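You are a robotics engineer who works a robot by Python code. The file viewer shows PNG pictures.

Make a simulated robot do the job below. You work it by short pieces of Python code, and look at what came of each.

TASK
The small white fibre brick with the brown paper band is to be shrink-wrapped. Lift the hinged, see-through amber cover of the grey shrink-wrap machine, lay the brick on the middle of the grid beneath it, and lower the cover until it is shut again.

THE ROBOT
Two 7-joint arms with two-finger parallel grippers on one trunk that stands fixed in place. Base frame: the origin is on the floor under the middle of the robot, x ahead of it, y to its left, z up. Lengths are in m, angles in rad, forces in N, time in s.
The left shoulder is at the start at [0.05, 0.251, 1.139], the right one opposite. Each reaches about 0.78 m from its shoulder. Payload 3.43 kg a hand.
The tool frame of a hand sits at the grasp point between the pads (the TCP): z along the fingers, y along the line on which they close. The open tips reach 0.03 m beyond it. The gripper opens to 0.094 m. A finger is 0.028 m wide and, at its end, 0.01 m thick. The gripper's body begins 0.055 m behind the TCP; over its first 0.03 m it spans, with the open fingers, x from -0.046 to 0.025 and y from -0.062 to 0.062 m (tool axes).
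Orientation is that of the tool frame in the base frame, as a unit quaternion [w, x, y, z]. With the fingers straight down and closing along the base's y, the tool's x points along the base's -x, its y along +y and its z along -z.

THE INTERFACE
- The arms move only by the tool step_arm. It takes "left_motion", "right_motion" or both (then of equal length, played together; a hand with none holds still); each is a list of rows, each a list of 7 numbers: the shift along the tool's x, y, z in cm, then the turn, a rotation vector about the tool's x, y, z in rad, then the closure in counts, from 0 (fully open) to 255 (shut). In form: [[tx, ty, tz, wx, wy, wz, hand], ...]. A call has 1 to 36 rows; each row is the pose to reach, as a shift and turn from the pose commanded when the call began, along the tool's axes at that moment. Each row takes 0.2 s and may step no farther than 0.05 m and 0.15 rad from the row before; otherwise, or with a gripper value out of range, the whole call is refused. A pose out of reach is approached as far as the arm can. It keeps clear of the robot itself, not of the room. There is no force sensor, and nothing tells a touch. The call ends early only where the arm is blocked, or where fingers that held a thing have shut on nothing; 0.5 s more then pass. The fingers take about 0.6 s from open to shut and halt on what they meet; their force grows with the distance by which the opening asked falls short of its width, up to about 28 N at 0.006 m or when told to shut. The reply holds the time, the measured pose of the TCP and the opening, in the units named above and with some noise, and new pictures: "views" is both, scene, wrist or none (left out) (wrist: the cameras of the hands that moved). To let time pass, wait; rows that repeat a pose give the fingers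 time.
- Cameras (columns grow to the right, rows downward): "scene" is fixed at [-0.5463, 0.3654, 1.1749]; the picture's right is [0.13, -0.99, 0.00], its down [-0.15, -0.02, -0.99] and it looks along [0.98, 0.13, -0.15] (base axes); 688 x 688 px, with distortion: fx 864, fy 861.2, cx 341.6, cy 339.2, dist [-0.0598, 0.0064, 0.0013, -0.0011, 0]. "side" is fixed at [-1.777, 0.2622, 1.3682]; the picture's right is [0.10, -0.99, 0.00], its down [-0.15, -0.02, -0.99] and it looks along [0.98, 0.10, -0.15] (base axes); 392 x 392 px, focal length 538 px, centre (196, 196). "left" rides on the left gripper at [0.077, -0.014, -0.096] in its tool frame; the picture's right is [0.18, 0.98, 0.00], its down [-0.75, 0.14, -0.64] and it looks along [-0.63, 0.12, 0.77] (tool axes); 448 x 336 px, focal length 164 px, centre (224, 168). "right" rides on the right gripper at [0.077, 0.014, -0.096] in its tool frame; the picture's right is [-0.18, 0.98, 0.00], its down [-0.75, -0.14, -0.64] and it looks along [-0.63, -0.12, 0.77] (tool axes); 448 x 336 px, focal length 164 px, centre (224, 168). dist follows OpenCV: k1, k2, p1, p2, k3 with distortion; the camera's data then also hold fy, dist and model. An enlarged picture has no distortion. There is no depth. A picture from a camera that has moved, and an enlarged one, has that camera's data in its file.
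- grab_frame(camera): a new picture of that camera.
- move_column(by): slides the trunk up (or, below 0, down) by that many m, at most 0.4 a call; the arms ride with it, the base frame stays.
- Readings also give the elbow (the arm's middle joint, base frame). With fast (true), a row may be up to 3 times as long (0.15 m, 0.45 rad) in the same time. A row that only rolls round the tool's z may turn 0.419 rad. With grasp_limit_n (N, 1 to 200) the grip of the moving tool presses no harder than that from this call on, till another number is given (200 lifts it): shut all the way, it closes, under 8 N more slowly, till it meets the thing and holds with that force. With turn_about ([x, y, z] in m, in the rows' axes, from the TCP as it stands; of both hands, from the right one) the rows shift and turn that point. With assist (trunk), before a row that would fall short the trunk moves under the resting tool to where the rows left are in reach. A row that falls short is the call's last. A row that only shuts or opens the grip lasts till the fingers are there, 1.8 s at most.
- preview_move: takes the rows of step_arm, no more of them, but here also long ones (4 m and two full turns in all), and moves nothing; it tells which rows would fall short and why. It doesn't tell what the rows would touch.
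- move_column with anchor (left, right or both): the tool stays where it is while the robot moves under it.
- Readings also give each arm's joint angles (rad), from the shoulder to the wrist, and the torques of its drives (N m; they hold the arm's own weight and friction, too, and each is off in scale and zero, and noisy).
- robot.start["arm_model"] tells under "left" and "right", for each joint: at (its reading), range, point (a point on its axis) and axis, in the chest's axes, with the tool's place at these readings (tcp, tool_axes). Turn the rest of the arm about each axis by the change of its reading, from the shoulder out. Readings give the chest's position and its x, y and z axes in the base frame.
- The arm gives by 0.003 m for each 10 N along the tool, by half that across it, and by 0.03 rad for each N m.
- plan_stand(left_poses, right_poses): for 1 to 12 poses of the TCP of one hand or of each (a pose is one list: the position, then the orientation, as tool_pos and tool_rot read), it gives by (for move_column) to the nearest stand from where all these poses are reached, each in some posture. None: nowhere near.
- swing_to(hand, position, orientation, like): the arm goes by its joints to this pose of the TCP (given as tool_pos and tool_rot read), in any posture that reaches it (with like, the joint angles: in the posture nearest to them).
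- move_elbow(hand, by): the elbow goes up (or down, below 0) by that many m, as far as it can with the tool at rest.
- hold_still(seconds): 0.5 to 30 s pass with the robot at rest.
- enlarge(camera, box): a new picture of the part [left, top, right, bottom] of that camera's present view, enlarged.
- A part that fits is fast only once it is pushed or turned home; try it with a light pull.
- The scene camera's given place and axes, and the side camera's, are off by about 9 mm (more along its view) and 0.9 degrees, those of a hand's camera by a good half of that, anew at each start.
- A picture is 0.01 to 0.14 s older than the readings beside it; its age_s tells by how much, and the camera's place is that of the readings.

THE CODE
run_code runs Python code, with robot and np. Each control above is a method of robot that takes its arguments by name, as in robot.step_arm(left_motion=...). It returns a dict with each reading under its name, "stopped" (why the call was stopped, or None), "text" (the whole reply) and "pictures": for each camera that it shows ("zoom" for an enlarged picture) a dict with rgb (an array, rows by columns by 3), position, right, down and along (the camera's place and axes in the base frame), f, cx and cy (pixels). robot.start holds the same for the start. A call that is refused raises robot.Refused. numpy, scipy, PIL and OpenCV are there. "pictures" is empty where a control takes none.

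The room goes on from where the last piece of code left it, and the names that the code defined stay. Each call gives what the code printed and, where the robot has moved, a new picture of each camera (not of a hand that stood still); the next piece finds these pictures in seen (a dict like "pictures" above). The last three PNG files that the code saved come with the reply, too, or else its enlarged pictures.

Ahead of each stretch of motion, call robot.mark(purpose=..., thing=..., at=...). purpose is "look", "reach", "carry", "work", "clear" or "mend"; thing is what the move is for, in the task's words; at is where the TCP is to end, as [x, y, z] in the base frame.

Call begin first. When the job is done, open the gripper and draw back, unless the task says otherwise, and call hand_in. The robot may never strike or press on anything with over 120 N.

Request:
begin()

```text
The code runs in /workdir/runs/start0.
clock: 0.0
left_tool_pos: [0.2545, 0.3901, 1.1575]
left_tool_rot: [0.0, -0.001, 1.0, 0.001]
left_finger_gap: 0.094
left_joint angles: [0.476, 2.112, 0.023, 2.114, 2.272, -1.74, 0.48]
left_joint torques: [2.47, 7.4, 4.17, -3.36, 0.01, 0.0, 0.0]
left_elbow: [-0.0017, 0.5065, 1.2814]
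right_tool_pos: [0.3393, 0.037, 1.208]
right_tool_rot: [0.0, 0.0, 1.0, -0.001]
right_finger_gap: 0.0941
right_joint angles: [2.033, -0.028, -1.216, 1.342, 1.981, -1.974, 1.538]
right_joint torques: [10.72, 2.72, 4.36, -3.29, 0.09, -0.1, 0.1]
right_elbow: [0.313, -0.2247, 1.2801]
trunk travel left (down, up): [-0.354, 0.077]
chest position: [-0.0, -0.0002, 1.1388]
chest axes: [[1.0, 0.0004, 0.0], [-0.0004, 1.0, 0.0], [0.0, 0.0, 1.0]]
at 0 s; pictures: scene, right, left, side
```

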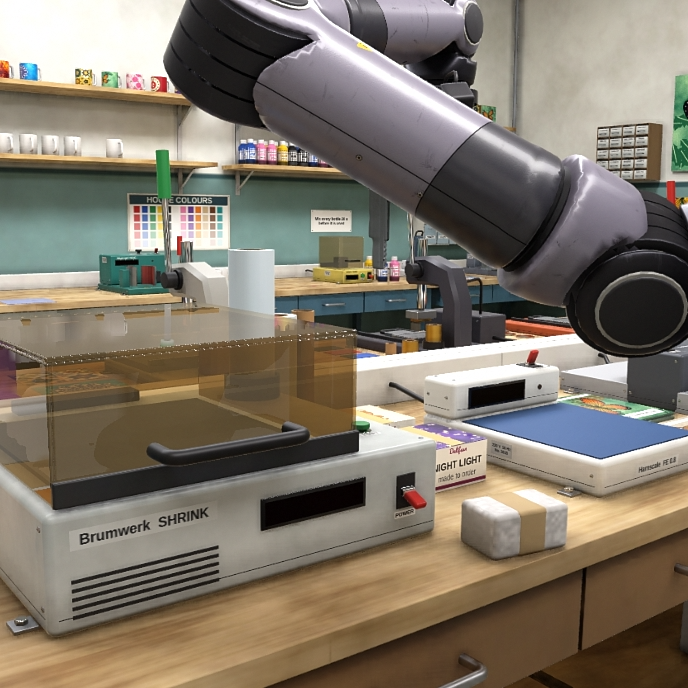

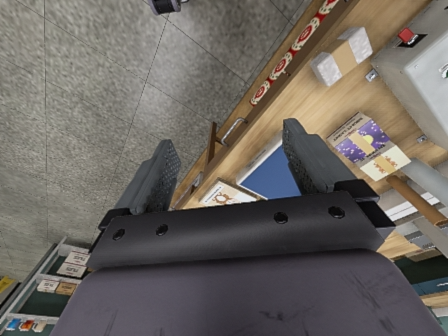

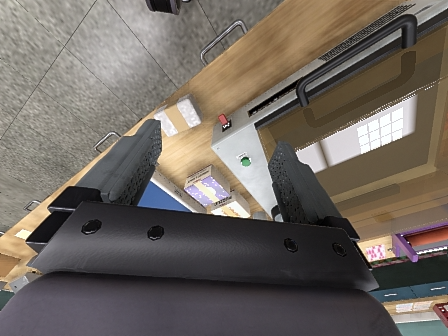

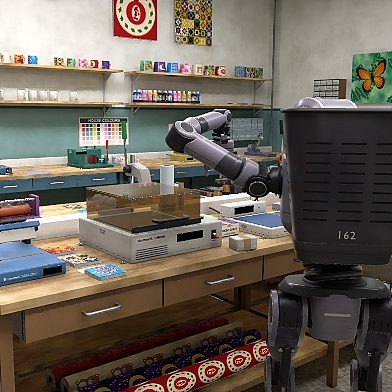

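```python
import numpy as np, json
from PIL import Image
S=robot.start
print(S.keys())
for k,v in S.items():
    if k not in('pictures','text'): print(k,v)
for k,p in S['pictures'].items():
    print(k,{a:(b if a!='rgb' else b.shape) for a,b in p.items()})
z=robot.enlarge(camera='scene',box=[0,280,460,660])
print(z.keys(), {a:(b if a!='rgb' else b.shape) for a,b in z['pictures']['zoom'].items()})
z2=robot.enlarge(camera='side',box=[60,150,280,300])
z3=robot.enlarge(camera='left',box=[150,0,448,224])
```

```text
dict_keys(['stopped', 'text', 'clock', 'left_tool_pos', 'left_tool_rot', 'left_finger_gap', 'left_joint angles', 'left_joint torques', 'left_elbow', 'right_tool_pos', 'right_tool_rot', 'right_finger_gap', 'right_joint angles', 'right_joint torques', 'right_elbow', 'trunk travel left (down, up)', 'chest position', 'chest axes', 'pictures', 'arm_model'])
stopped None
clock 0.0
left_tool_pos [0.2545, 0.3901, 1.1575]
left_tool_rot [0.0, -0.001, 1.0, 0.001]
left_finger_gap 0.094
left_joint angles [0.476, 2.112, 0.023, 2.114, 2.272, -1.74, 0.48]
left_joint torques [2.47, 7.4, 4.17, -3.36, 0.01, 0.0, 0.0]
left_elbow [-0.0017, 0.5065, 1.2814]
right_tool_pos [0.3393, 0.037, 1.208]
right_tool_rot [0.0, 0.0, 1.0, -0.001]
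right_finger_gap 0.0941
right_joint angles [2.033, -0.028, -1.216, 1.342, 1.981, -1.974, 1.538]
right_joint torques [10.72, 2.72, 4.36, -3.29, 0.09, -0.1, 0.1]
right_elbow [0.313, -0.2247, 1.2801]
trunk travel left (down, up) [-0.354, 0.077]
chest position [-0.0, -0.0002, 1.1388]
chest axes [[1.0, 0.0004, 0.0], [-0.0004, 1.0, 0.0], [0.0, 0.0, 1.0]]
arm_model {'left': {'at': [0.477, 2.11185, 0.02251, 2.11429, 2.27277, -1.74079, 0.47979], 'range': [[-1.15192, 2.96706], [-0.40143, 2.56563], [-2.56563, 2.56563], [0.03491, 2.51327], [-2.86234, 2.86234], [-2.00713, 2.00713], [-3.00197, 3.00197]], 'point': [[0.05, 0.1867, 0.0], [0.05, 0.2511, 0.0], [0.0289, 0.3277, 0.0409], [-0.0028, 0.506, 0.1457], [0.0829, 0.4788, 0.1742], [0.2542, 0.39, 0.2077], [0.2544, 0.3901, 0.1527]], 'axis': [[0.0, -1.0, 0.0], [0.8883, 0.0, 0.4592], [0.2365, -0.8571, -0.4576], [0.4135, 0.515, -0.7509], [-0.8749, 0.4531, -0.171], [-0.4596, -0.8881, -0.0021], [-0.0026, -0.0011, 1.0]], 'slides': [False, False, False, False, False, False, False], 'tcp': [0.2547, 0.3902, 0.0177], 'tool_axes': [[-1.0, -0.0022, -0.0026], [-0.0023, 1.0, 0.0011], [0.0026, 0.0011, -1.0]]}, 'right': {'at': [2.03331, -0.02758, -1.21597, 1.34146, 1.98043, -1.97449, 1.53816], 'range': [[-1.15192, 2.96706], [-0.40143, 2.56563], [-2.56563, 2.56563], [0.03491, 2.51327], [-2.86234, 2.86234], [-2.00713, 2.00713], [-3.00197, 3.00197]], 'point': [[0.05, -0.1867, 0.0], [0.05, -0.2511, 0.0], [0.1299, -0.2487, 0.0398], [0.3127, -0.2242, 0.1387], [0.3336, -0.1432, 0.1823], [0.3395, 0.0368, 0.2592], [0.3395, 0.0368, 0.2042]], 'axis': [[0.0, -1.0, 0.0], [0.4463, 0.0, -0.8949], [0.8946, 0.0276, 0.4461], [-0.4099, -0.3473, 0.8434], [0.0299, 0.9191, 0.3929], [0.9995, -0.0326, 0.0002], [0.0002, 0.0001, -1.0]], 'slides': [False, False, False, False, False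, False, False], 'tcp': [0.3395, 0.0368, 0.0692], 'tool_axes': [[-1.0, -0.0001, -0.0002], [-0.0001, 1.0, 0.0001], [0.0002, 0.0001, -1.0]]}}
scene {'position': array([-0.5463,  0.3654,  1.1749]), 'right': array([ 0.129 , -0.9916,  0.    ]), 'down': array([-0.1488, -0.0194, -0.9887]), 'along': array([ 0.9804,  0.1275, -0.1501]), 'f': 864.0, 'cx': 341.6, 'cy': 339.2, 'fy': 861.2, 'dist': array([-0.0598,  0.0064,  0.0013, -0.0011,  0.    ]), 'model': 'radial', 'age_s': 0.098, 'rgb': (688, 688, 3)}
right {'position': array([0.2612, 0.0527, 1.3039]), 'right': array([ 0.1839,  0.9829, -0.0011]), 'down': array([ 0.7541, -0.1403,  0.6415]), 'along': array([ 0.6305, -0.1188, -0.7671]), 'f': 164.4, 'cx': 224.0, 'cy': 168.0, 'age_s': 0.04, 'rgb': (336, 448, 3)}
left {'position': array([0.1782, 0.3757, 1.2525]), 'right': array([-1.875e-01,  9.822e-01,  7.000e-04]), 'down': array([0.7508, 0.143 , 0.645 ]), 'along': array([ 0.6334,  0.1214, -0.7643]), 'f': 164.4, 'cx': 224.0, 'cy': 168.0, 'age_s': 0.03, 'rgb': (336, 448, 3)}
side {'position': array([-1.777 ,  0.2622,  1.3682]), 'right': array([ 0.1022, -0.9948,  0.    ]), 'down': array([-0.1523, -0.0156, -0.9882]), 'along': array([ 0.983 ,  0.101 , -0.1531]), 'f': 538.5, 'cx': 196.0, 'cy': 196.0, 'age_s': 0.118, 'rgb': (392, 392, 3)}
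dict_keys(['stopped', 'text', '1.48 times; it has an f, cx and cy of its own', 'pictures']) {'position': array([-0.5463,  0.3654,  1.1749]), 'right': array([ 0.129 , -0.9916,  0.    ]), 'down': array([-0.1488, -0.0194, -0.9887]), 'along': array([ 0.9804,  0.1275, -0.1501]), 'f': 1274.8, 'cx': 511.4, 'cy': 158.9, 'age_s': 0.098, 'rgb': (688, 688, 3)}
at 0 s; pictures: 002_zoom.png, 003_zoom.png, 004_zoom.png
```

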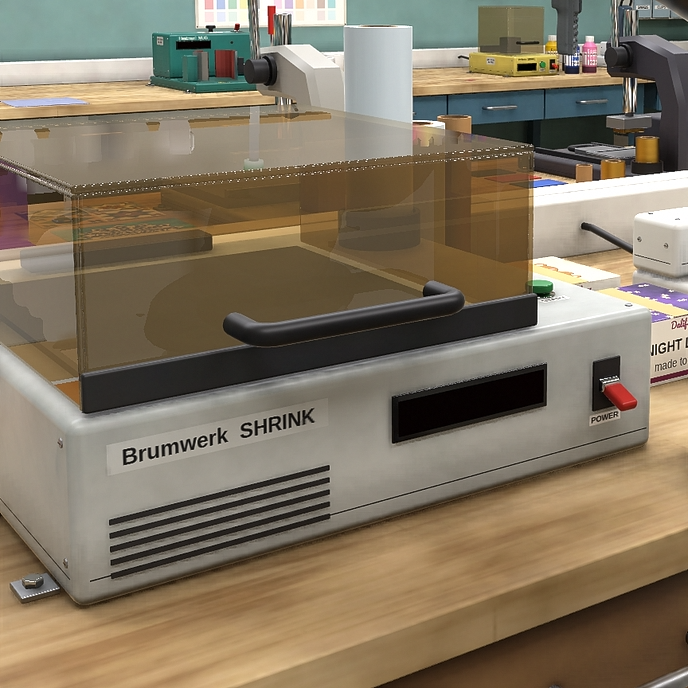

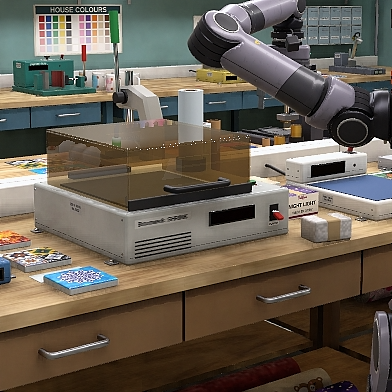

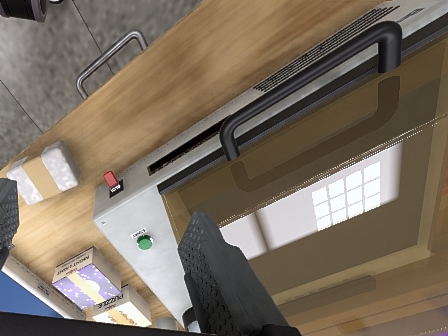

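```python
import cv2
from scipy.spatial.transform import Rotation as Rot
Z={}
def zoom(name,cam,box,show=True):
    z=robot.enlarge(camera=cam,box=box)['pictures']['zoom']
    Z[name]=z
    return z
def ray(p,u,v):
    fy=p.get('fy',p['f'])
    if 'dist' in p:
        K=np.array([[p['f'],0,p['cx']],[0,fy,p['cy']],[0,0,1]])
        x,y=cv2.undistortPoints(np.array([[[u,v]]],float),K,np.array(p['dist']))[0,0]
    else:
        x,y=(u-p['cx'])/p['f'],(v-p['cy'])/fy
    d=x*np.array(p['right'])+y*np.array(p['down'])+np.array(p['along'])
    return np.array(p['position']),d/np.linalg.norm(d)
def proj(p,X):
    X=np.atleast_2d(X)-np.array(p['position'])
    c=np.stack([X@p['right'],X@p['down'],X@p['along']],1)
    fy=p.get('fy',p['f'])
    if 'dist' in p:
        K=np.array([[p['f'],0,p['cx']],[0,fy,p['cy']],[0,0,1]])
        return cv2.projectPoints(c,np.zeros(3),np.zeros(3),K,np.array(p['dist']))[0][:,0]
    return np.stack([p['cx']+p['f']*c[:,0]/c[:,2],p['cy']+fy*c[:,1]/c[:,2]],1)
def tri(obs):
    A=np.zeros((3,3));b=np.zeros(3);rs=[]
    for p,u,v in obs:
        o,d=ray(p,u,v);M=np.eye(3)-np.outer(d,d);A+=M;b+=M@o;rs.append((o,d,M))
    X=np.linalg.solve(A,b)
    return X,[round(float(np.linalg.norm(M@(X-o))),4) for o,d,M in rs]
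def onz(p,u,v,z):
    o,d=ray(p,u,v);return o+d*(z-o[2])/d[2]
def show(p,name,scale=2,grid=None,pts=None,lines=None):
    im=cv2.resize(np.ascontiguousarray(p['rgb']),None,fx=scale,fy=scale,interpolation=cv2.INTER_CUBIC)
    if grid:
        h,w=p['rgb'].shape[:2]
        for x in range(0,w,grid):
            X=int((x+.5)*scale);cv2.line(im,(X,0),(X,8),(255,255,0),1);cv2.putText(im,str(x),(X+2,18),0,0.35,(255,255,0),1)
        for y in range(0,h,grid):
            Y=int((y+.5)*scale);cv2.line(im,(0,Y),(8,Y),(255,255,0),1);cv2.putText(im,str(y),(10,Y+4),0,0.35,(255,255,0),1)
    if pts is not None:
        for u,v in proj(p,pts):
            cv2.drawMarker(im,(int((u+.5)*scale),int((v+.5)*scale)),(255,0,0),cv2.MARKER_CROSS,10,1)
    if lines is not None:
        for L in lines:
            L=np.array(L);LL=np.concatenate([np.linspace(a,b,12) for a,b in zip(L[:-1],L[1:])])
            ok=((LL-p['position'])@p['along'])>0.02
            q=proj(p,LL)
            for i in range(len(q)-1):
                if ok[i] and ok[i+1] and np.abs(q[i:i+2]).max()<5000:
                    cv2.line(im,tuple(int((a+.5)*scale) for a in q[i]),tuple(int((a+.5)*scale) for a in q[i+1]),(0,255,0),1,cv2.LINE_AA)
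    Image.fromarray(im).save(name+'.png')
P0=S['pictures']
show(zoom('l1','left',[200,0,448,186]),'a',2,50)
show(zoom('r1','right',[280,10,448,136]),'b',2,50)
show(zoom('s1','side',[70,170,230,290]),'c',2,50)
```

```text
at 0 s; pictures: a.png, b.png, c.png
```

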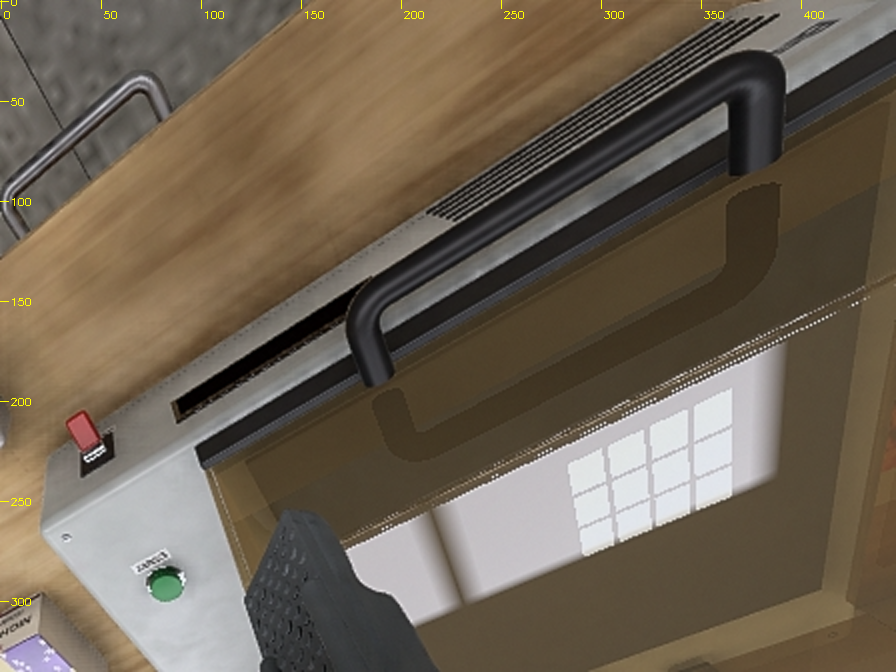

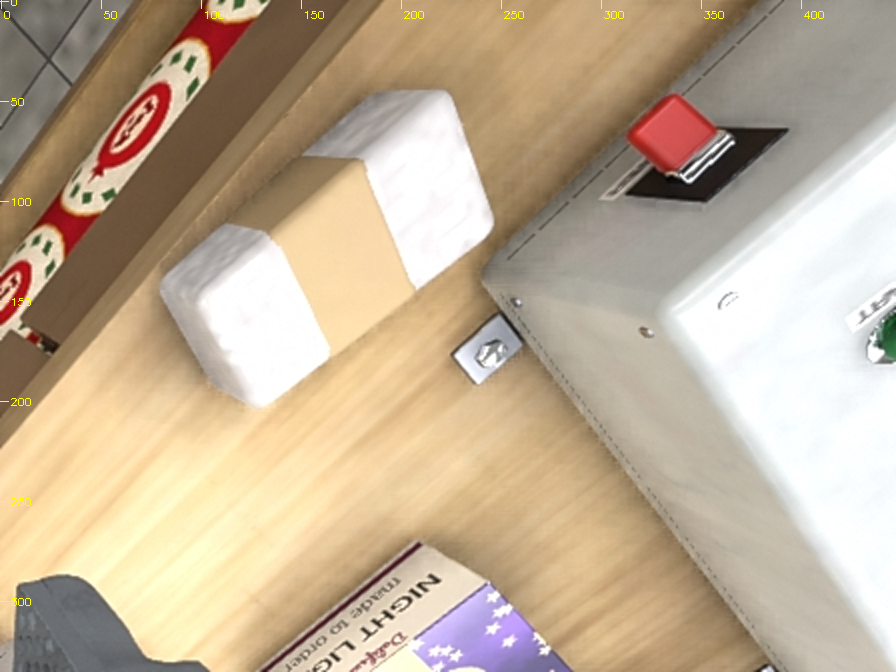

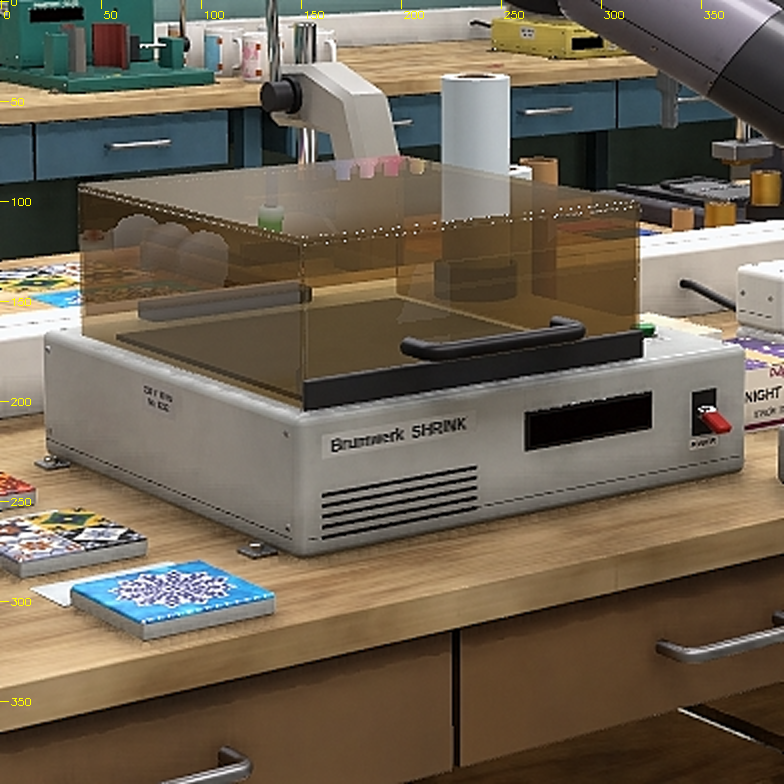

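```python
show(zoom('c1','scene',[330,390,590,650]),'a',1.5,50)
show(zoom('c2','scene',[130,310,380,560]),'b',1.5,50)
show(zoom('l2','left',[130,80,290,200]),'c',2,50)
```

```text
at 0 s; pictures: a.png, b.png, c.png
```

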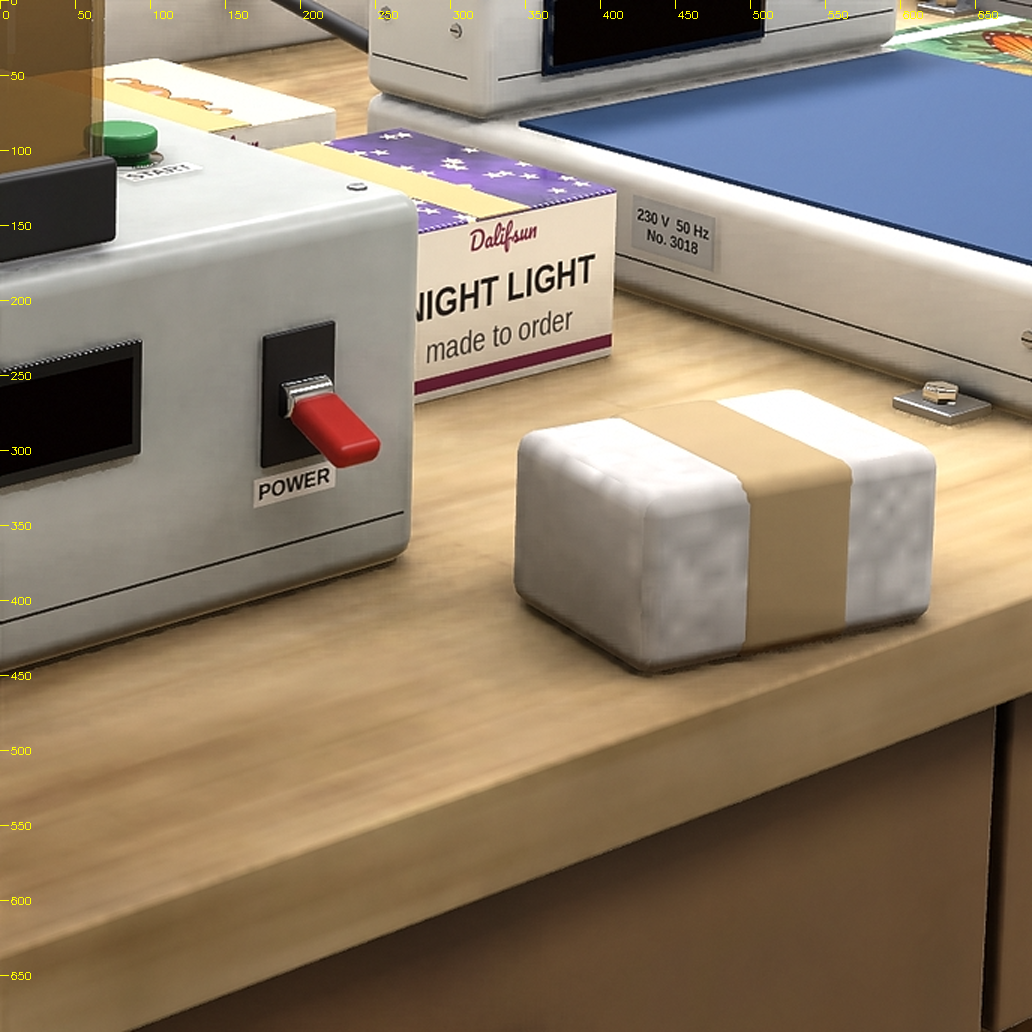

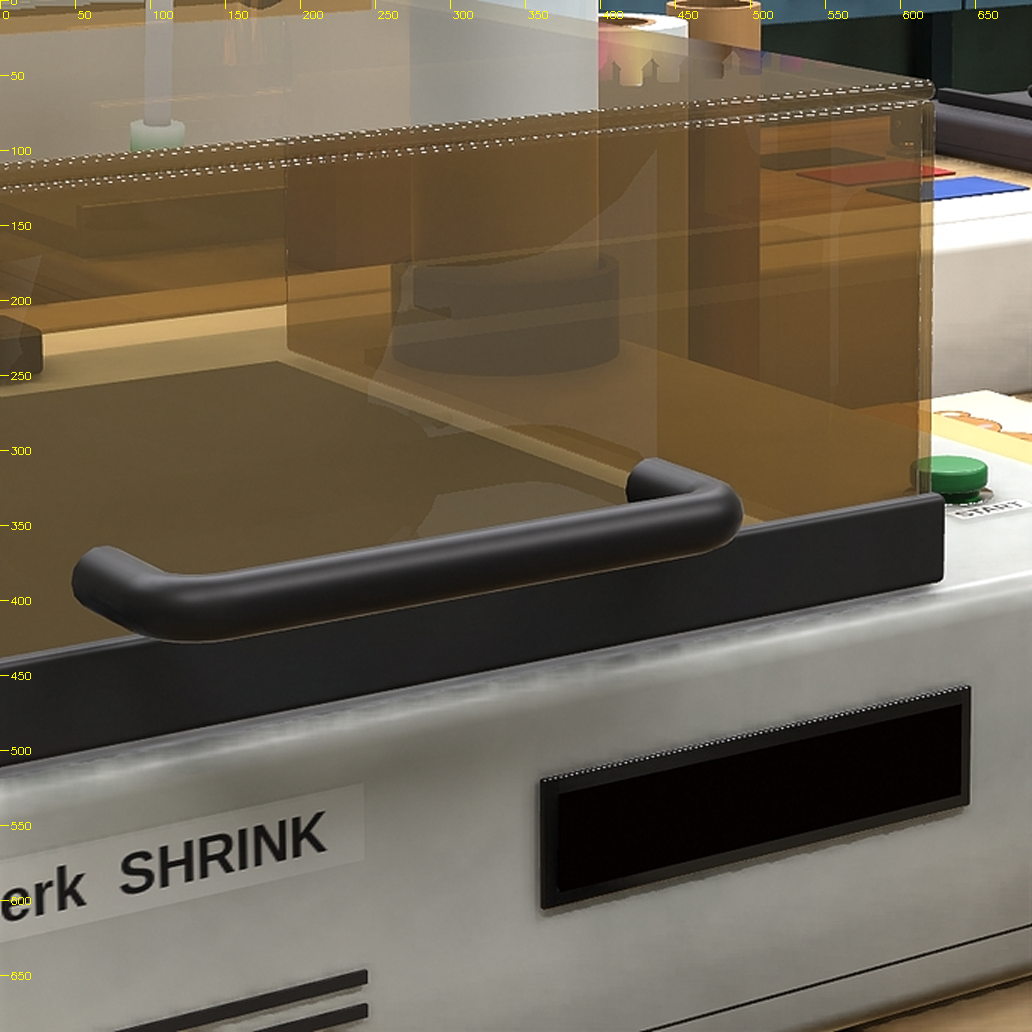

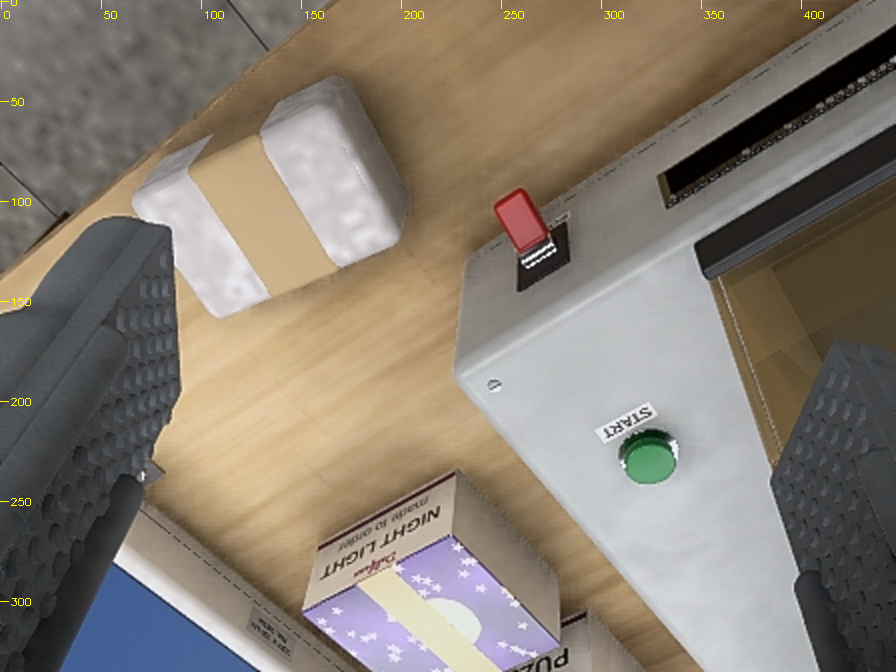

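```python
from scipy.optimize import least_squares
Z['scene']=P0['scene']
SC={'c1':1.5,'c2':1.5,'l1':2,'l2':2,'r1':2,'s1':2,'scene':1}
CAM={'c1':'scene','c2':'scene','l1':'left','l2':'left','r1':'right','s1':'side','scene':'scene'}
F={
'screw':{'c1':(357,187),'l2':(494,385),'r1':(729,301)},
'green':{'c1':(121,131),'l2':(650,462)},
'plTR':{'c1':(334,321),'l2':(518,291),'r1':(706,202),'s1':(716,388)},
'plTL':{'c1':(263,336),'l2':(569,262),'r1':(789,128),'s1':(693,391)},
'dispTR':{'c1':(141,340),'l2':(668,209),'s1':(651,390)},
'nlTR':{'c1':(616,188),'l2':(304,610)},
'nlBL':{'l2':(457,470),'r1':(420,541)},
'nlTL':{'l2':(453,536),'r1':(490,582)},
'bBL':{'c1':(617,418),'l2':(340,267),'r1':(416,288)},
'bBR':{'c1':(718,400),'l2':(271,297),'r1':(330,355)},
'bFL':{'c1':(745,485),'l2':(261,134),'r1':(362,160)},
'bFR':{'c1':(850,466),'l2':(189,169),'r1':(270,233)},
'bFLb':{'c1':(744,655),'r1':(303,155)},
'bFRb':{'c1':(846,625),'r1':(226,223),'l2':(213,135)},
'hR':{'c2':(647,484),'l1':(378,378),'s1':(558,323)},
'hL':{'c2':(98,576),'l1':(755,164),'s1':(409,345)},
'ventR':{'c2':(367,975),'l1':(455,220),'s1':(476,466)},
'ventL':{'scene':(71.5,582.5),'l1':(778,15),'s1':(322,494)},
'frTR':{'c2':(941,494),'l2':(706,276),'s1':(643,333)},
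}
def adj(p,dx):
    q=dict(p);R=Rot.from_rotvec(dx[3:6]).as_matrix()
    q['position']=np.array(p['position'])+dx[:3]
    for k in('right','down','along'):q[k]=R@np.array(p[k])
    return q
cams=['scene','side','left','right']
names=list(F)
def px(im,uv): return np.array(uv)/SC[im]-0.5
X0=[]
for n in names:
    X,e=tri([(Z[i],*px(i,uv)) for i,uv in F[n].items()]);X0.append(X);print(n,X.round(4),e)
def res(x):
    D=x[:24].reshape(4,6);X=x[24:].reshape(-1,3);r=[]
    for c,d in zip(cams,D):
        k=1 if c in('scene','side') else .55
        r+=list(d[:3]/(0.006*k))+list(d[3:]/(np.radians(.6)*k))
    for n,Xn in zip(names,X):
        for i,uv in F[n].items():
            p=adj(Z[i],D[cams.index(CAM[i])])
            r+=list((proj(p,Xn)[0]-px(i,uv))/(2.5 if n[0]=='b' else 1.2))
    return np.array(r)
sol=least_squares(res,np.r_[np.zeros(24),np.ravel(X0)],loss='soft_l1')
D=sol.x[:24].reshape(4,6);XX=dict(zip(names,sol.x[24:].reshape(-1,3)))
print(D.round(4));print(np.abs(sol.fun[24:]).mean(),np.abs(sol.fun[24:]).max())
for n in names:print(n,XX[n].round(4))
```

```text
screw [0.3837 0.4024 0.9308] [0.0078, 0.0047, 0.0066]
green [0.4156 0.4727 0.931 ] [0.0039, 0.0039]
plTR [0.3561 0.405  0.9009] [0.0077, 0.0042, 0.0068, 0.0049]
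plTL [0.3385 0.4228 0.9015] [0.0076, 0.0047, 0.0063, 0.005]
dispTR [0.3118 0.4533 0.9049] [0.0051, 0.0043, 0.0048]
nlTR [0.6197 0.3176 0.8629] [0.0016, 0.0016]
nlBL [0.5067 0.3975 0.8412] [0.0019, 0.0019]
nlTL [0.5072 0.3985 0.895 ] [0.0026, 0.0026]
bBL [0.3745 0.3297 0.869 ] [0.0081, 0.0052, 0.0073]
bBR [0.3946 0.3004 0.8693] [0.0083, 0.006, 0.0076]
bFL [0.3237 0.2961 0.8683] [0.006, 0.0042, 0.0065]
bFR [0.3429 0.2668 0.8681] [0.006, 0.0052, 0.0062]
bFLb [0.3213 0.2979 0.8206] [0.0069, 0.0069]
bFRb [0.3433 0.2668 0.8244] [0.0072, 0.008, 0.0065]
hR [0.2468 0.5218 0.972 ] [0.0055, 0.0044, 0.005]
hL [0.1472 0.6206 0.9736] [0.0048, 0.004, 0.0028]
ventR [0.1865 0.5761 0.8712] [0.0041, 0.0035, 0.0026]
ventL [0.0883 0.6746 0.8728] [0.0031, 0.0025, 0.0012]
frTR [0.3145 0.4611 0.9527] [0.0043, 0.0053, 0.0047]
[[-0.0054  0.      0.0013 -0.0025 -0.011   0.0084]
 [ 0.0031 -0.0003 -0.0002 -0.0032 -0.0007  0.0055]
 [-0.0001  0.0026 -0.0022  0.004   0.0038 -0.0018]
 [ 0.0004 -0.0025  0.0017 -0.0005 -0.0016 -0.0028]]
0.28021019533334257 1.009046727154915
screw [0.3836 0.4056 0.9348]
green [0.4039 0.4755 0.9436]
plTR [0.357  0.4102 0.9032]
plTL [0.3394 0.4284 0.9034]
dispTR [0.3083 0.459  0.9104]
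nlTR [0.5884 0.3262 0.885 ]
nlBL [0.5136 0.4023 0.8302]
nlTL [0.514  0.4031 0.8854]
bBL [0.374  0.332  0.8738]
bBR [0.3939 0.3029 0.8741]
bFL [0.3241 0.2991 0.8731]
bFR [0.3429 0.27   0.8733]
bFLb [0.324  0.2984 0.8264]
bFRb [0.3431 0.2699 0.829 ]
hR [0.2456 0.5287 0.9752]
hL [0.1468 0.6271 0.9757]
ventR [0.1856 0.5813 0.8748]
ventL [0.0878 0.6802 0.8751]
frTR [0.3103 0.4669 0.9591]
at 0 s; pictures: none, as the robot has not moved
```

```python
def A(p,cam): return adj(p,D[cams.index(cam)])
def ZA(n): return A(Z[n],CAM[n])
ang=np.arctan2(*(XX['plTR']-XX['ventL'])[[1,0]]);print(np.degrees(ang), np.degrees(np.arctan2(*(XX['hR']-XX['hL'])[[1,0]])))
U=np.array([np.cos(ang),np.sin(ang),0]);V=np.array([-U[1],U[0],0]);W=np.array([0,0,1.])
M=np.stack([U,V,W],1)
def toM(X):return np.asarray(X)@M
def frM(m):return np.asarray(m)@M.T
for n in names:print(n,toM(XX[n]).round(4))
def onM(p,uv,ax,val):
    o,d=ray(p,*uv);o=toM(o);d=toM(d);return o+d*(val-o[ax])/d[ax]
for nm,uv in dict(topFL=(302,238),topFR=(640,203),frameTL=(303,380),frameBL=(304,410),frameBR=(643,358)).items():
    print(nm,onM(ZA('s1'),px('s1',uv),1,0.548).round(4))
for nm,uv in dict(topFL=(47,359),topFR=(356,331),frameTL=(52,486),frameBL=(54,510),frameBR=(358,451)).items():
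    print('scene',nm,onM(ZA('scene'),uv,1,0.548).round(4))
for nm,uv in dict(topBL=(79,184),botBL=(83,338)).items():
    print(nm,onM(ZA('s1'),px('s1',uv),0,-0.43).round(4))
for n,c,b in(('s2','side',[75,180,145,250]),('c3','scene',[0,300,220,520]),('l3','left',[270,130,448,264])):
    zoom(n,c,b);CAM[n]=c;SC[n]=1.5 if c=='scene' else 2
    show(Z[n],n,SC[n],50)
```

```text
-45.09234763139778 -44.91128598027674
screw [-0.0164  0.558   0.9348]
green [-0.0516  0.6218  0.9436]
plTR [-0.0385  0.5424  0.9032]
plTL [-0.0638  0.5428  0.9034]
dispTR [-0.1074  0.5423  0.9104]
nlTR [0.1843 0.647  0.885 ]
nlBL [0.0777 0.6478 0.8302]
nlTL [0.0774 0.6486 0.8854]
bBL [0.0289 0.4993 0.8738]
bBR [0.0636 0.4929 0.8741]
bFL [0.017  0.4407 0.8731]
bFR [0.0508 0.4335 0.8733]
bFLb [0.0174 0.4402 0.8264]
bFRb [0.0511 0.4335 0.829 ]
hR [-0.2011  0.5471  0.9752]
hL [-0.3405  0.5467  0.9757]
ventR [-0.2807  0.5418  0.8748]
ventL [-0.4197  0.5424  0.8751]
frTR [-0.1116  0.5494  0.9591]
topFL [-0.4323  0.548   1.0663]
topFR [-0.1156  0.548   1.0639]
frameTL [-0.4333  0.548   0.9611]
frameBL [-0.4329  0.548   0.9386]
frameBR [-0.1117  0.548   0.9369]
scene topFL [-0.4285  0.548   1.0641]
scene topFR [-0.1162  0.548   1.0628]
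scene frameTL [-0.4293  0.548   0.9589]
scene frameBL [-0.4286  0.548   0.9384]
scene frameBR [-0.1125  0.548   0.9372]
topBL [-0.43    0.8985  1.0672]
botBL [-0.43    0.8991  0.937 ]
at 0 s; pictures: s2.png, c3.png, l3.png
```

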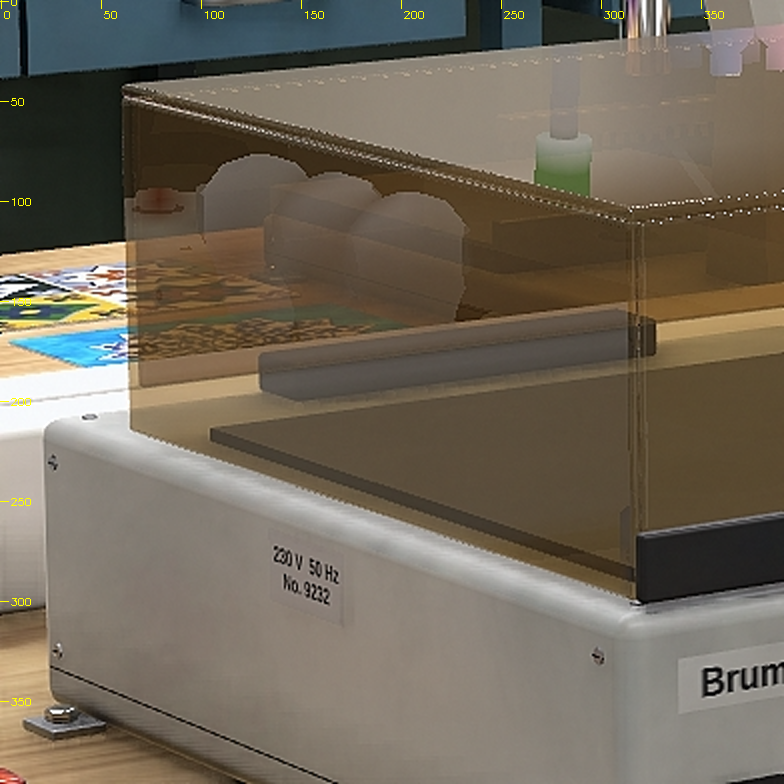

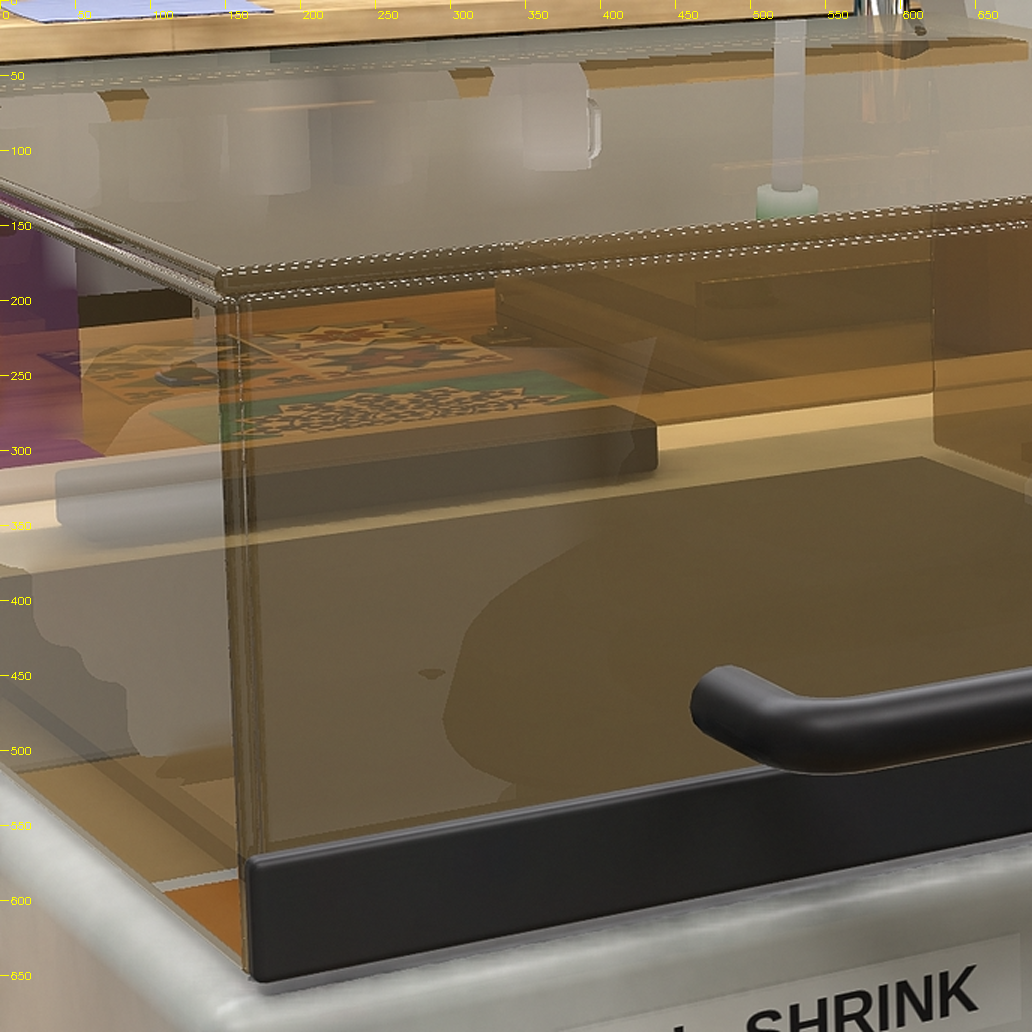

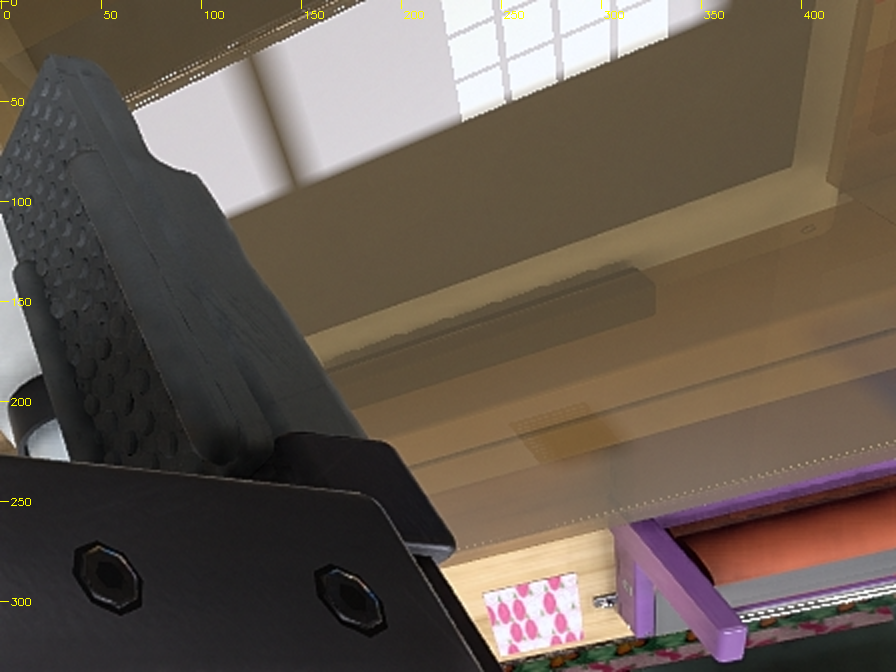

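```python
def T(**k):
    X,e=tri([(ZA(i),*px(i,uv)) for i,uv in k.items()]);return toM(X).round(4),e
print('blk LBT',T(s2=(260,355),c3=(57,465),l3=(655,315)))
print('blk LFB',T(s2=(298,402),c3=(95,547),l3=(632,263)))
print('grid BL',T(s2=(210,428),l3=(793,166)))
print('cover BLb',T(s2=(131,430),l3=(833,186)))
print('screw BL',T(s2=(90,417),l3=(808,229)))
def O(i,uv,ax,val):return onM(ZA(i),px(i,uv),ax,val).round(4)
print('blk RFB',O('s2',(655,354),2,.935),O('c3',(657,470),2,.935))
print('blk LFB',O('s2',(298,402),2,.935),O('c3',(95,547),2,.935),O('l3',(632,263),2,.935))
print('grid BR',O('c3',(921,456),2,.941),O('c2',(278,361),2,.941))
print('grid BL',O('s2',(210,428),2,.941),O('l3',(793,166),2,.941))
print('grid FR',O('l1',(246,464),2,.941),O('l2',(768,268),2,.941),' front edge',O('l1',(890,190),2,.941), O('c3',(262,846),2,.941))
print('cover BRb',O('c3',(935,443),2,.937))
print('bar',O('l1',(550,194),2,.9755),O('c2',(450,568),2,.9755),O('s1',(500,344),2,.9755))
print('bar edges',O('l1',(550,173),2,.9755),O('l1',(550,216),2,.9755))
print('bar z',O('c2',(450,535),1,.51),O('c2',(450,601),1,.51))
print('blk RFT',O('c3',(657,422),1,.89),O('c3',(657,470),1,.89),O('s2',(655,320),1,.89),O('s2',(655,354),1,.89))
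print('brick',O('l2',(218,317),2,.872),O('l2',(402,240),2,.872),O('l2',(330,100),2,.872),O('l2',(134,200),2,.872))
print('brick',O('r1',(258,408),2,.872),O('r1',(495,228),2,.872),O('r1',(445,92),2,.872),O('r1',(190,295),2,.872))
print('roll',O('scene',(252,250),0,-0.055))
```

```text
blk LBT (array([-0.3492,  0.9467,  0.9515]), [0.002, 0.0025, 0.0007])
blk LFB (array([-0.3493,  0.917 ,  0.9363]), [0.0025, 0.0028, 0.0008])
grid BL (array([-0.4116,  0.8735,  0.9411]), [0.0005, 0.0005])
cover BLb (array([-0.4296,  0.9017,  0.9393]), [0.0008, 0.0008])
screw BL (array([-0.4264,  0.9389,  0.9367]), [0.0007, 0.0007])
blk RFB [-0.1852  0.9314  0.935 ] [-0.1876  0.9224  0.935 ]
blk LFB [-0.3455  0.9287  0.935 ] [-0.3459  0.9188  0.935 ] [-0.3505  0.9182  0.935 ]
grid BR [-0.1308  0.87    0.941 ] [-0.1306  0.869   0.941 ]
grid BL [-0.4105  0.8761  0.941 ] [-0.4113  0.873   0.941 ]
grid FR [-0.1313  0.5714  0.941 ] [-0.1303  0.5695  0.941 ]  front edge [-0.414   0.6098  0.941 ] [-0.4039  0.6177  0.941 ]
cover BRb [-0.1101  0.9012  0.937 ]
bar [-0.2757  0.5138  0.9755] [-0.2769  0.5087  0.9755] [-0.2827  0.5098  0.9755]
bar edges [-0.2767  0.5066  0.9755] [-0.2747  0.5216  0.9755]
bar z [-0.2761  0.51    0.9823] [-0.2763  0.51    0.9678]
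blk RFT [-0.2014  0.89    0.9559] [-0.2018  0.89    0.9424] [-0.2108  0.89    0.9573] [-0.2111  0.89    0.944 ]
brick [0.0923 0.4881 0.872 ] [-0.0016  0.5067  0.872 ] [-0.0153  0.4452  0.872 ] [0.0804 0.429  0.872 ]
brick [0.0932 0.4883 0.872 ] [-0.0012  0.507   0.872 ] [-0.0115  0.4478  0.872 ] [0.0832 0.4249 0.872 ]
roll [-0.055   0.851   1.1344]
at 0 s; pictures: none, as the robot has not moved
```

```python
def q2R(q):return Rot.from_quat([q[1],q[2],q[3],q[0]]).as_matrix()
def R2q(R):
    q=Rot.from_matrix(R).as_quat();return [float(q[3]),*map(float,q[:3])]
def Rtool(phi,sx=-1):
    phi=np.radians(phi);z=V*np.cos(phi)-W*np.sin(phi);x=sx*U;return np.stack([x,np.cross(z,x),z],1)
def rows_from(p0,R0,poses):
    return [[*map(float,R0.T@(p-p0)*100),*map(float,Rot.from_matrix(R0.T@R).as_rotvec()),float(g)] for p,R,g in poses]
AM=S['arm_model']['left']
def fk(q,chest=np.array([0,0,1.1388]),full=False):
    R=np.eye(3);t=np.zeros(3);pts=[];axs=[]
    for i in range(7):
        p=R@np.array(AM['point'][i])+t;a=R@np.array(AM['axis'][i]);a/=np.linalg.norm(a)
        pts.append(p+chest);axs.append(a)
        Ri=Rot.from_rotvec(a*(q[i]-AM['at'][i])).as_matrix()
        R=Ri@R;t=Ri@(t-p)+p
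    P=R@np.array(AM['tcp'])+t+chest;RT=R@np.array(AM['tool_axes']).T
    return (P,RT,np.array(pts),np.array(axs)) if full else (P,RT)
HB=np.array([0.511,0.9753]);HG=np.array([0.91,0.947])
def bar(th,u=-0.27,HG_=None):
    h=HG if HG_ is None else HG_
    d=HB-h;c,s=np.cos(np.radians(th)),np.sin(np.radians(th))
    return frM([u,h[0]+c*d[0]+s*d[1],h[1]-s*d[0]+c*d[1]])
p0=np.array(S['left_tool_pos']);R0=q2R(S['left_tool_rot'])
for sx in(-1,1):
  for phi in(20,35,50,70):
    R=Rtool(phi,sx);a=R[:,2]
    poses=[(bar(0)-a*0.07,R,160),(bar(0)-a*0.015,R,160)]
    for th in(15,30,45,60,70,80,90):
        R2=Rtool(phi+(30-phi)*th/90,sx);poses.append((bar(th)-R2[:,2]*0.015,R2,200))
    r=robot.preview_move(left_motion=rows_from(p0,R0,poses))
    print(sx,phi,r['text'])
```

```text
-1 20 left hand would fall short: row 1, 2, 3, 4, 9 (row 1: joint 4 at its end (1 is at the shoulder); short by 0.16 m and 0.96 rad; no clear posture reaches the last pose from here; with assist the robot looks for a place from which the rows are in reach)
-1 35 left hand would fall short: row 1, 2, 3, 4, 9 (row 1: joint 4 at its end (1 is at the shoulder); short by 0.135 m and 0.733 rad; no clear posture reaches the last pose from here; with assist the robot looks for a place from which the rows are in reach)
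-1 50 left hand would fall short: row 1, 2, 3, 8, 9 (row 1: joint 4 at its end (1 is at the shoulder); short by 0.098 m and 0.471 rad; no clear posture reaches the last pose from here; with assist the robot looks for a place from which the rows are in reach)
-1 70 left hand would fall short: row 8, 9 (row 8: the arm is stretched; short by 0.016 m and 0.017 rad; no clear posture reaches the last pose from here; with assist the robot looks for a place from which the rows are in reach)
1 20 left hand would fall short: row 1, 2, 3, 4, 9 (row 1: joint 4 at its end (1 is at the shoulder); short by 0.138 m and 1.484 rad; no clear posture reaches the last pose from here; with assist the robot looks for a place from which the rows are in reach)
1 35 left hand would fall short: row 1, 2, 3, 9 (row 1: joint 4 at its end (1 is at the shoulder); short by 0.114 m and 1.257 rad; no clear posture reaches the last pose from here; with assist the robot looks for a place from which the rows are in reach)
1 50 left hand would fall short: row 1, 2, 3, 8, 9 (row 1: joint 4 at its end (1 is at the shoulder); short by 0.075 m and 0.82 rad; no clear posture reaches the last pose from here; with assist the robot looks for a place from which the rows are in reach)
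1 70 left hand would fall short: row 8, 9 (row 8: the arm is stretched; short by 0.016 m and 0.017 rad; no clear posture reaches the last pose from here; with assist the robot looks for a place from which the rows are in reach)
at 0 s; pictures: scene, side
```

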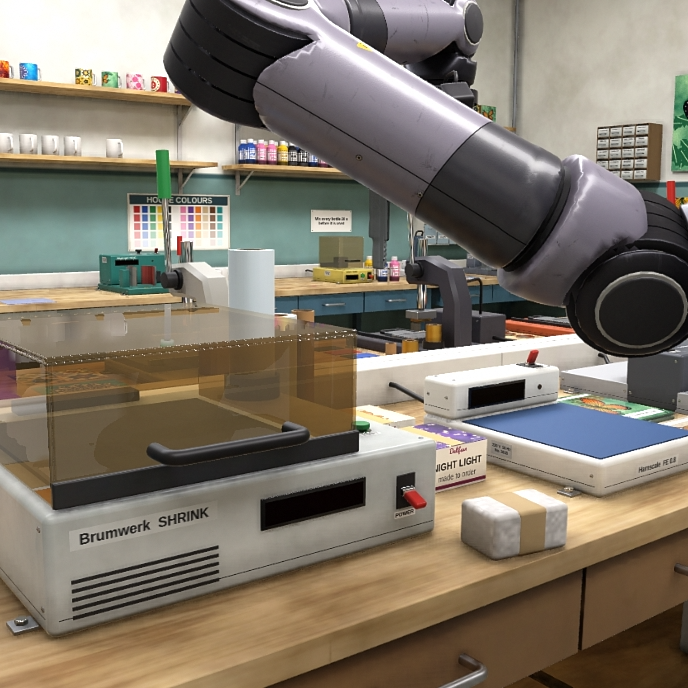

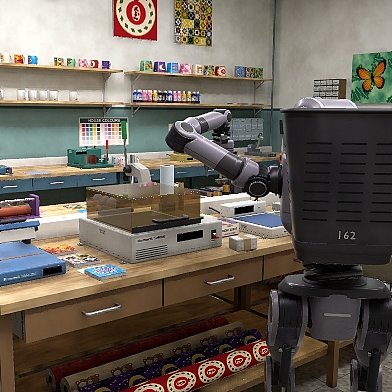

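```python
rng=np.array(AM['range'])
def ik(p,R,q0,cz=1.1388,w=0.003):
    ch=np.array([0,0,cz])
    def f(q):
        P,RT=fk(q,ch)
        return np.r_[P-p,0.2*Rot.from_matrix(RT@R.T).as_rotvec(),w*(q-q0)]
    s=least_squares(f,np.clip(q0,rng[:,0]+.031,rng[:,1]-.031),bounds=(rng[:,0]+.03,rng[:,1]-.03),max_nfev=60)
    return s.x,np.linalg.norm(s.fun[:6])
q0=np.array(S['left_joint angles'])
for cz in(1.1388,1.215):
  for u in(-0.27,-0.30):
    for phi in(30,45,55,65,75):
        R=Rtool(phi,-1);a=R[:,2];out=[]
        q=q0
        for back in(0.05,0.015):
            p=bar(0,u)-a*back
            q,e=ik(p,R,q,cz)
            wr=p-a*0.19
            out.append(f"d={np.linalg.norm(wr-[0.05,0.251,cz]):.3f} e={e:.3f} q={q.round(2)} el={toM(fk(q,np.array([0,0,cz]),True)[2][3]).round(2)}")
        print(cz,u,phi,*out,sep=' | ')
```

```text
1.1388 | -0.27 | 30 | d=0.162 e=0.051 q=[-0.51  2.44 -1.68  2.48 -1.15 -1.56  1.94] el=[-0.22  0.43  1.33] | d=0.186 e=0.034 q=[-0.48  2.46 -1.5   2.48 -0.94 -1.42  1.88] el=[-0.21  0.43  1.33]
1.1388 | -0.27 | 45 | d=0.181 e=0.045 q=[ 2.53  2.54 -1.55  2.48  1.11 -1.98 -1.15] el=[-0.37  0.25  0.95] | d=0.200 e=0.033 q=[ 1.36  2.54 -1.58  2.48  0.97 -0.9  -0.56] el=[-0.44  0.18  1.19]
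1.1388 | -0.27 | 55 | d=0.208 e=0.016 q=[ 2.36  2.54 -1.53  2.48  1.19 -1.91 -1.07] el=[-0.39  0.23  0.97] | d=0.221 e=0.011 q=[ 1.78  2.54 -1.58  2.48  1.16 -1.35 -0.83] el=[-0.44  0.18  1.09]
1.1388 | -0.27 | 65 | d=0.241 e=0.000 q=[ 1.51  2.54 -1.31  2.43  1.49 -1.35 -0.86] el=[-0.44  0.18  1.16] | d=0.248 e=0.000 q=[ 1.52  2.49 -1.46  2.41  1.37 -1.26 -0.83] el=[-0.44  0.19  1.15]
1.1388 | -0.27 | 75 | d=0.277 e=0.000 q=[ 1.05  2.52 -1.17  2.3   1.78 -1.14 -0.92] el=[-0.41  0.21  1.26] | d=0.279 e=0.000 q=[ 1.03  2.46 -1.28  2.29  1.67 -1.05 -0.87] el=[-0.42  0.22  1.26]
1.1388 | -0.3 | 30 | d=0.187 e=0.089 q=[ 2.6   2.54 -1.48  2.48  1.05 -1.98 -1.25] el=[-0.36  0.26  0.94] | d=0.208 e=0.016 q=[ 0.37  2.54 -1.83  2.48 -0.97 -0.87  1.45] el=[-0.34  0.28  1.35]
1.1388 | -0.3 | 45 | d=0.204 e=0.046 q=[ 2.47  2.54 -1.5   2.48  1.1  -1.98 -1.16] el=[-0.38  0.24  0.96] | d=0.221 e=0.027 q=[-0.4   2.54 -1.58  2.48 -1.02 -1.16  1.94] el=[-0.21  0.41  1.35]
1.1388 | -0.3 | 55 | d=0.227 e=0.019 q=[ 2.4   2.54 -1.49  2.45  1.16 -1.98 -1.15] el=[-0.39  0.23  0.97] | d=0.240 e=0.024 q=[ 1.95  2.54 -1.57  2.4   1.17 -1.52 -0.98] el=[-0.43  0.19  1.05]
1.1388 | -0.3 | 65 | d=0.258 e=0.001 q=[ 1.89  2.54 -1.39  2.37  1.4  -1.65 -1.03] el=[-0.43  0.19  1.07] | d=0.265 e=0.001 q=[ 2.    2.54 -1.55  2.34  1.26 -1.63 -1.06] el=[-0.42  0.19  1.04]
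1.1388 | -0.3 | 75 | d=0.292 e=0.000 q=[ 1.2   2.54 -1.24  2.24  1.74 -1.25 -1.02] el=[-0.43  0.19  1.23] | d=0.294 e=0.000 q=[ 1.21  2.49 -1.36  2.23  1.64 -1.16 -0.99] el=[-0.43  0.2   1.22]
1.215 | -0.27 | 30 | d=0.197 e=0.025 q=[-0.61  2.11 -1.35  2.48 -0.83 -1.67  1.6 ] el=[-0.27  0.46  1.32] | d=0.223 e=0.004 q=[-0.56  2.16 -1.24  2.48 -0.66 -1.54  1.56] el=[-0.27  0.46  1.34]
1.215 | -0.27 | 45 | d=0.194 e=0.027 q=[ 0.78  2.54 -1.84  2.48 -0.27 -0.41  0.66] el=[-0.39  0.22  1.38] | d=0.221 e=0.006 q=[ 0.77  2.38 -1.83  2.48 -0.21 -0.62  0.63] el=[-0.4   0.26  1.36]
1.215 | -0.27 | 55 | d=0.210 e=0.015 q=[ 0.65  2.54 -1.6   2.48  0.47 -0.37  0.16] el=[-0.37  0.24  1.4 ] | d=0.233 e=0.000 q=[ 0.76  2.42 -1.67  2.46  0.37 -0.52  0.2 ] el=[-0.4   0.26  1.37]
1.215 | -0.27 | 65 | d=0.236 e=0.000 q=[ 0.83  2.54 -1.49  2.45  1.21 -0.59 -0.52] el=[-0.39  0.22  1.37] | d=0.253 e=0.000 q=[ 0.89  2.4  -1.59  2.39  1.05 -0.62 -0.42] el=[-0.41  0.25  1.35]
1.215 | -0.27 | 75 | d=0.269 e=0.000 q=[ 0.79  2.46 -1.37  2.33  1.59 -0.75 -0.79] el=[-0.39  0.25  1.37] | d=0.280 e=0.000 q=[ 0.78  2.36 -1.45  2.29  1.45 -0.69 -0.68] el=[-0.4   0.27  1.36]
1.215 | -0.3 | 30 | d=0.218 e=0.008 q=[-0.63  2.15 -1.42  2.48 -0.84 -1.67  1.67] el=[-0.26  0.46  1.33] | d=0.241 e=0.000 q=[-0.6   2.16 -1.32  2.43 -0.72 -1.55  1.66] el=[-0.26  0.46  1.34]
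1.215 | -0.3 | 45 | d=0.215 e=0.010 q=[ 0.56  2.54 -1.85  2.48 -0.65 -0.51  1.1 ] el=[-0.36  0.25  1.41] | d=0.239 e=0.000 q=[ 0.51  2.39 -1.79  2.44 -0.53 -0.63  1.04] el=[-0.37  0.29  1.39]
1.215 | -0.3 | 55 | d=0.229 e=0.009 q=[ 0.13  2.54 -1.59  2.47 -0.73 -0.5   1.49] el=[-0.3   0.32  1.45] | d=0.250 e=0.000 q=[ 0.07  2.44 -1.52  2.4  -0.67 -0.51  1.47] el=[-0.3   0.35  1.43]
1.215 | -0.3 | 65 | d=0.253 e=0.010 q=[ 1.    2.54 -1.57  2.37  1.3  -0.71 -0.72] el=[-0.41  0.2   1.34] | d=0.269 e=0.000 q=[ 1.06  2.47 -1.69  2.33  1.17 -0.66 -0.67] el=[-0.42  0.22  1.32]
1.215 | -0.3 | 75 | d=0.284 e=0.000 q=[ 0.88  2.5  -1.45  2.27  1.64 -0.77 -0.94] el=[-0.4   0.23  1.36] | d=0.295 e=0.000 q=[ 0.87  2.4  -1.54  2.23  1.51 -0.7  -0.85] el=[-0.41  0.25  1.35]
at 0 s; pictures: none, as the robot has not moved
```

```python
def pose(p,R):return [*map(float,p),*R2q(R)]
for phi in(55,60,62,65):
    R=Rtool(phi);a=R[:,2]
    L=[pose(bar(0)-a*0.06,R),pose(bar(0)-a*0.015,R),pose(bar(30)-a*0.015,R),pose(bar(80)-Rtool(30)[:,2]*0.015,Rtool(30)),
       pose(frM([0.04,0.467,0.865]),Rtool(90)),pose(frM([-0.271,0.72,0.98]),Rtool(90))]
    print(phi,robot.plan_stand(left_poses=L)['text'])
from scipy.spatial.transform import Slerp
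def seg(pa,Ra,ga,pb,Rb,gb,n,ease=True):
    s=Slerp([0,1],Rot.from_matrix([Ra,Rb]));o=[]
    for i in range(1,n+1):
        t=i/n
        if ease:t=0.5-0.5*np.cos(np.pi*t)
        o.append((pa+(pb-pa)*t,s(min(t,1)).as_matrix(),ga+(gb-ga)*t))
    return o
for phi in(60,62,65,68):
    R=Rtool(phi);a=R[:,2];Rp=Rtool(phi+3)
    poses=seg(p0,R0,0,bar(0)-a*0.06,Rp,170,10)+seg(bar(0)-a*0.06,Rp,170,bar(0)-a*0.015,R,170,4)
    for th in range(5,81,5):
        R2=Rtool(np.interp(th,[0,40,80],[phi,phi,30]));poses.append((bar(th)-R2[:,2]*0.015,R2,200))
    print(phi,robot.preview_move(left_motion=rows_from(p0,R0,poses))['text'])
```

```text
55 by: None
60 by: None
62 by: None
65 by: None
60 every row is in reach
62 every row is in reach
65 every row is in reach
68 every row is in reach
at 0 s; pictures: scene, side
```

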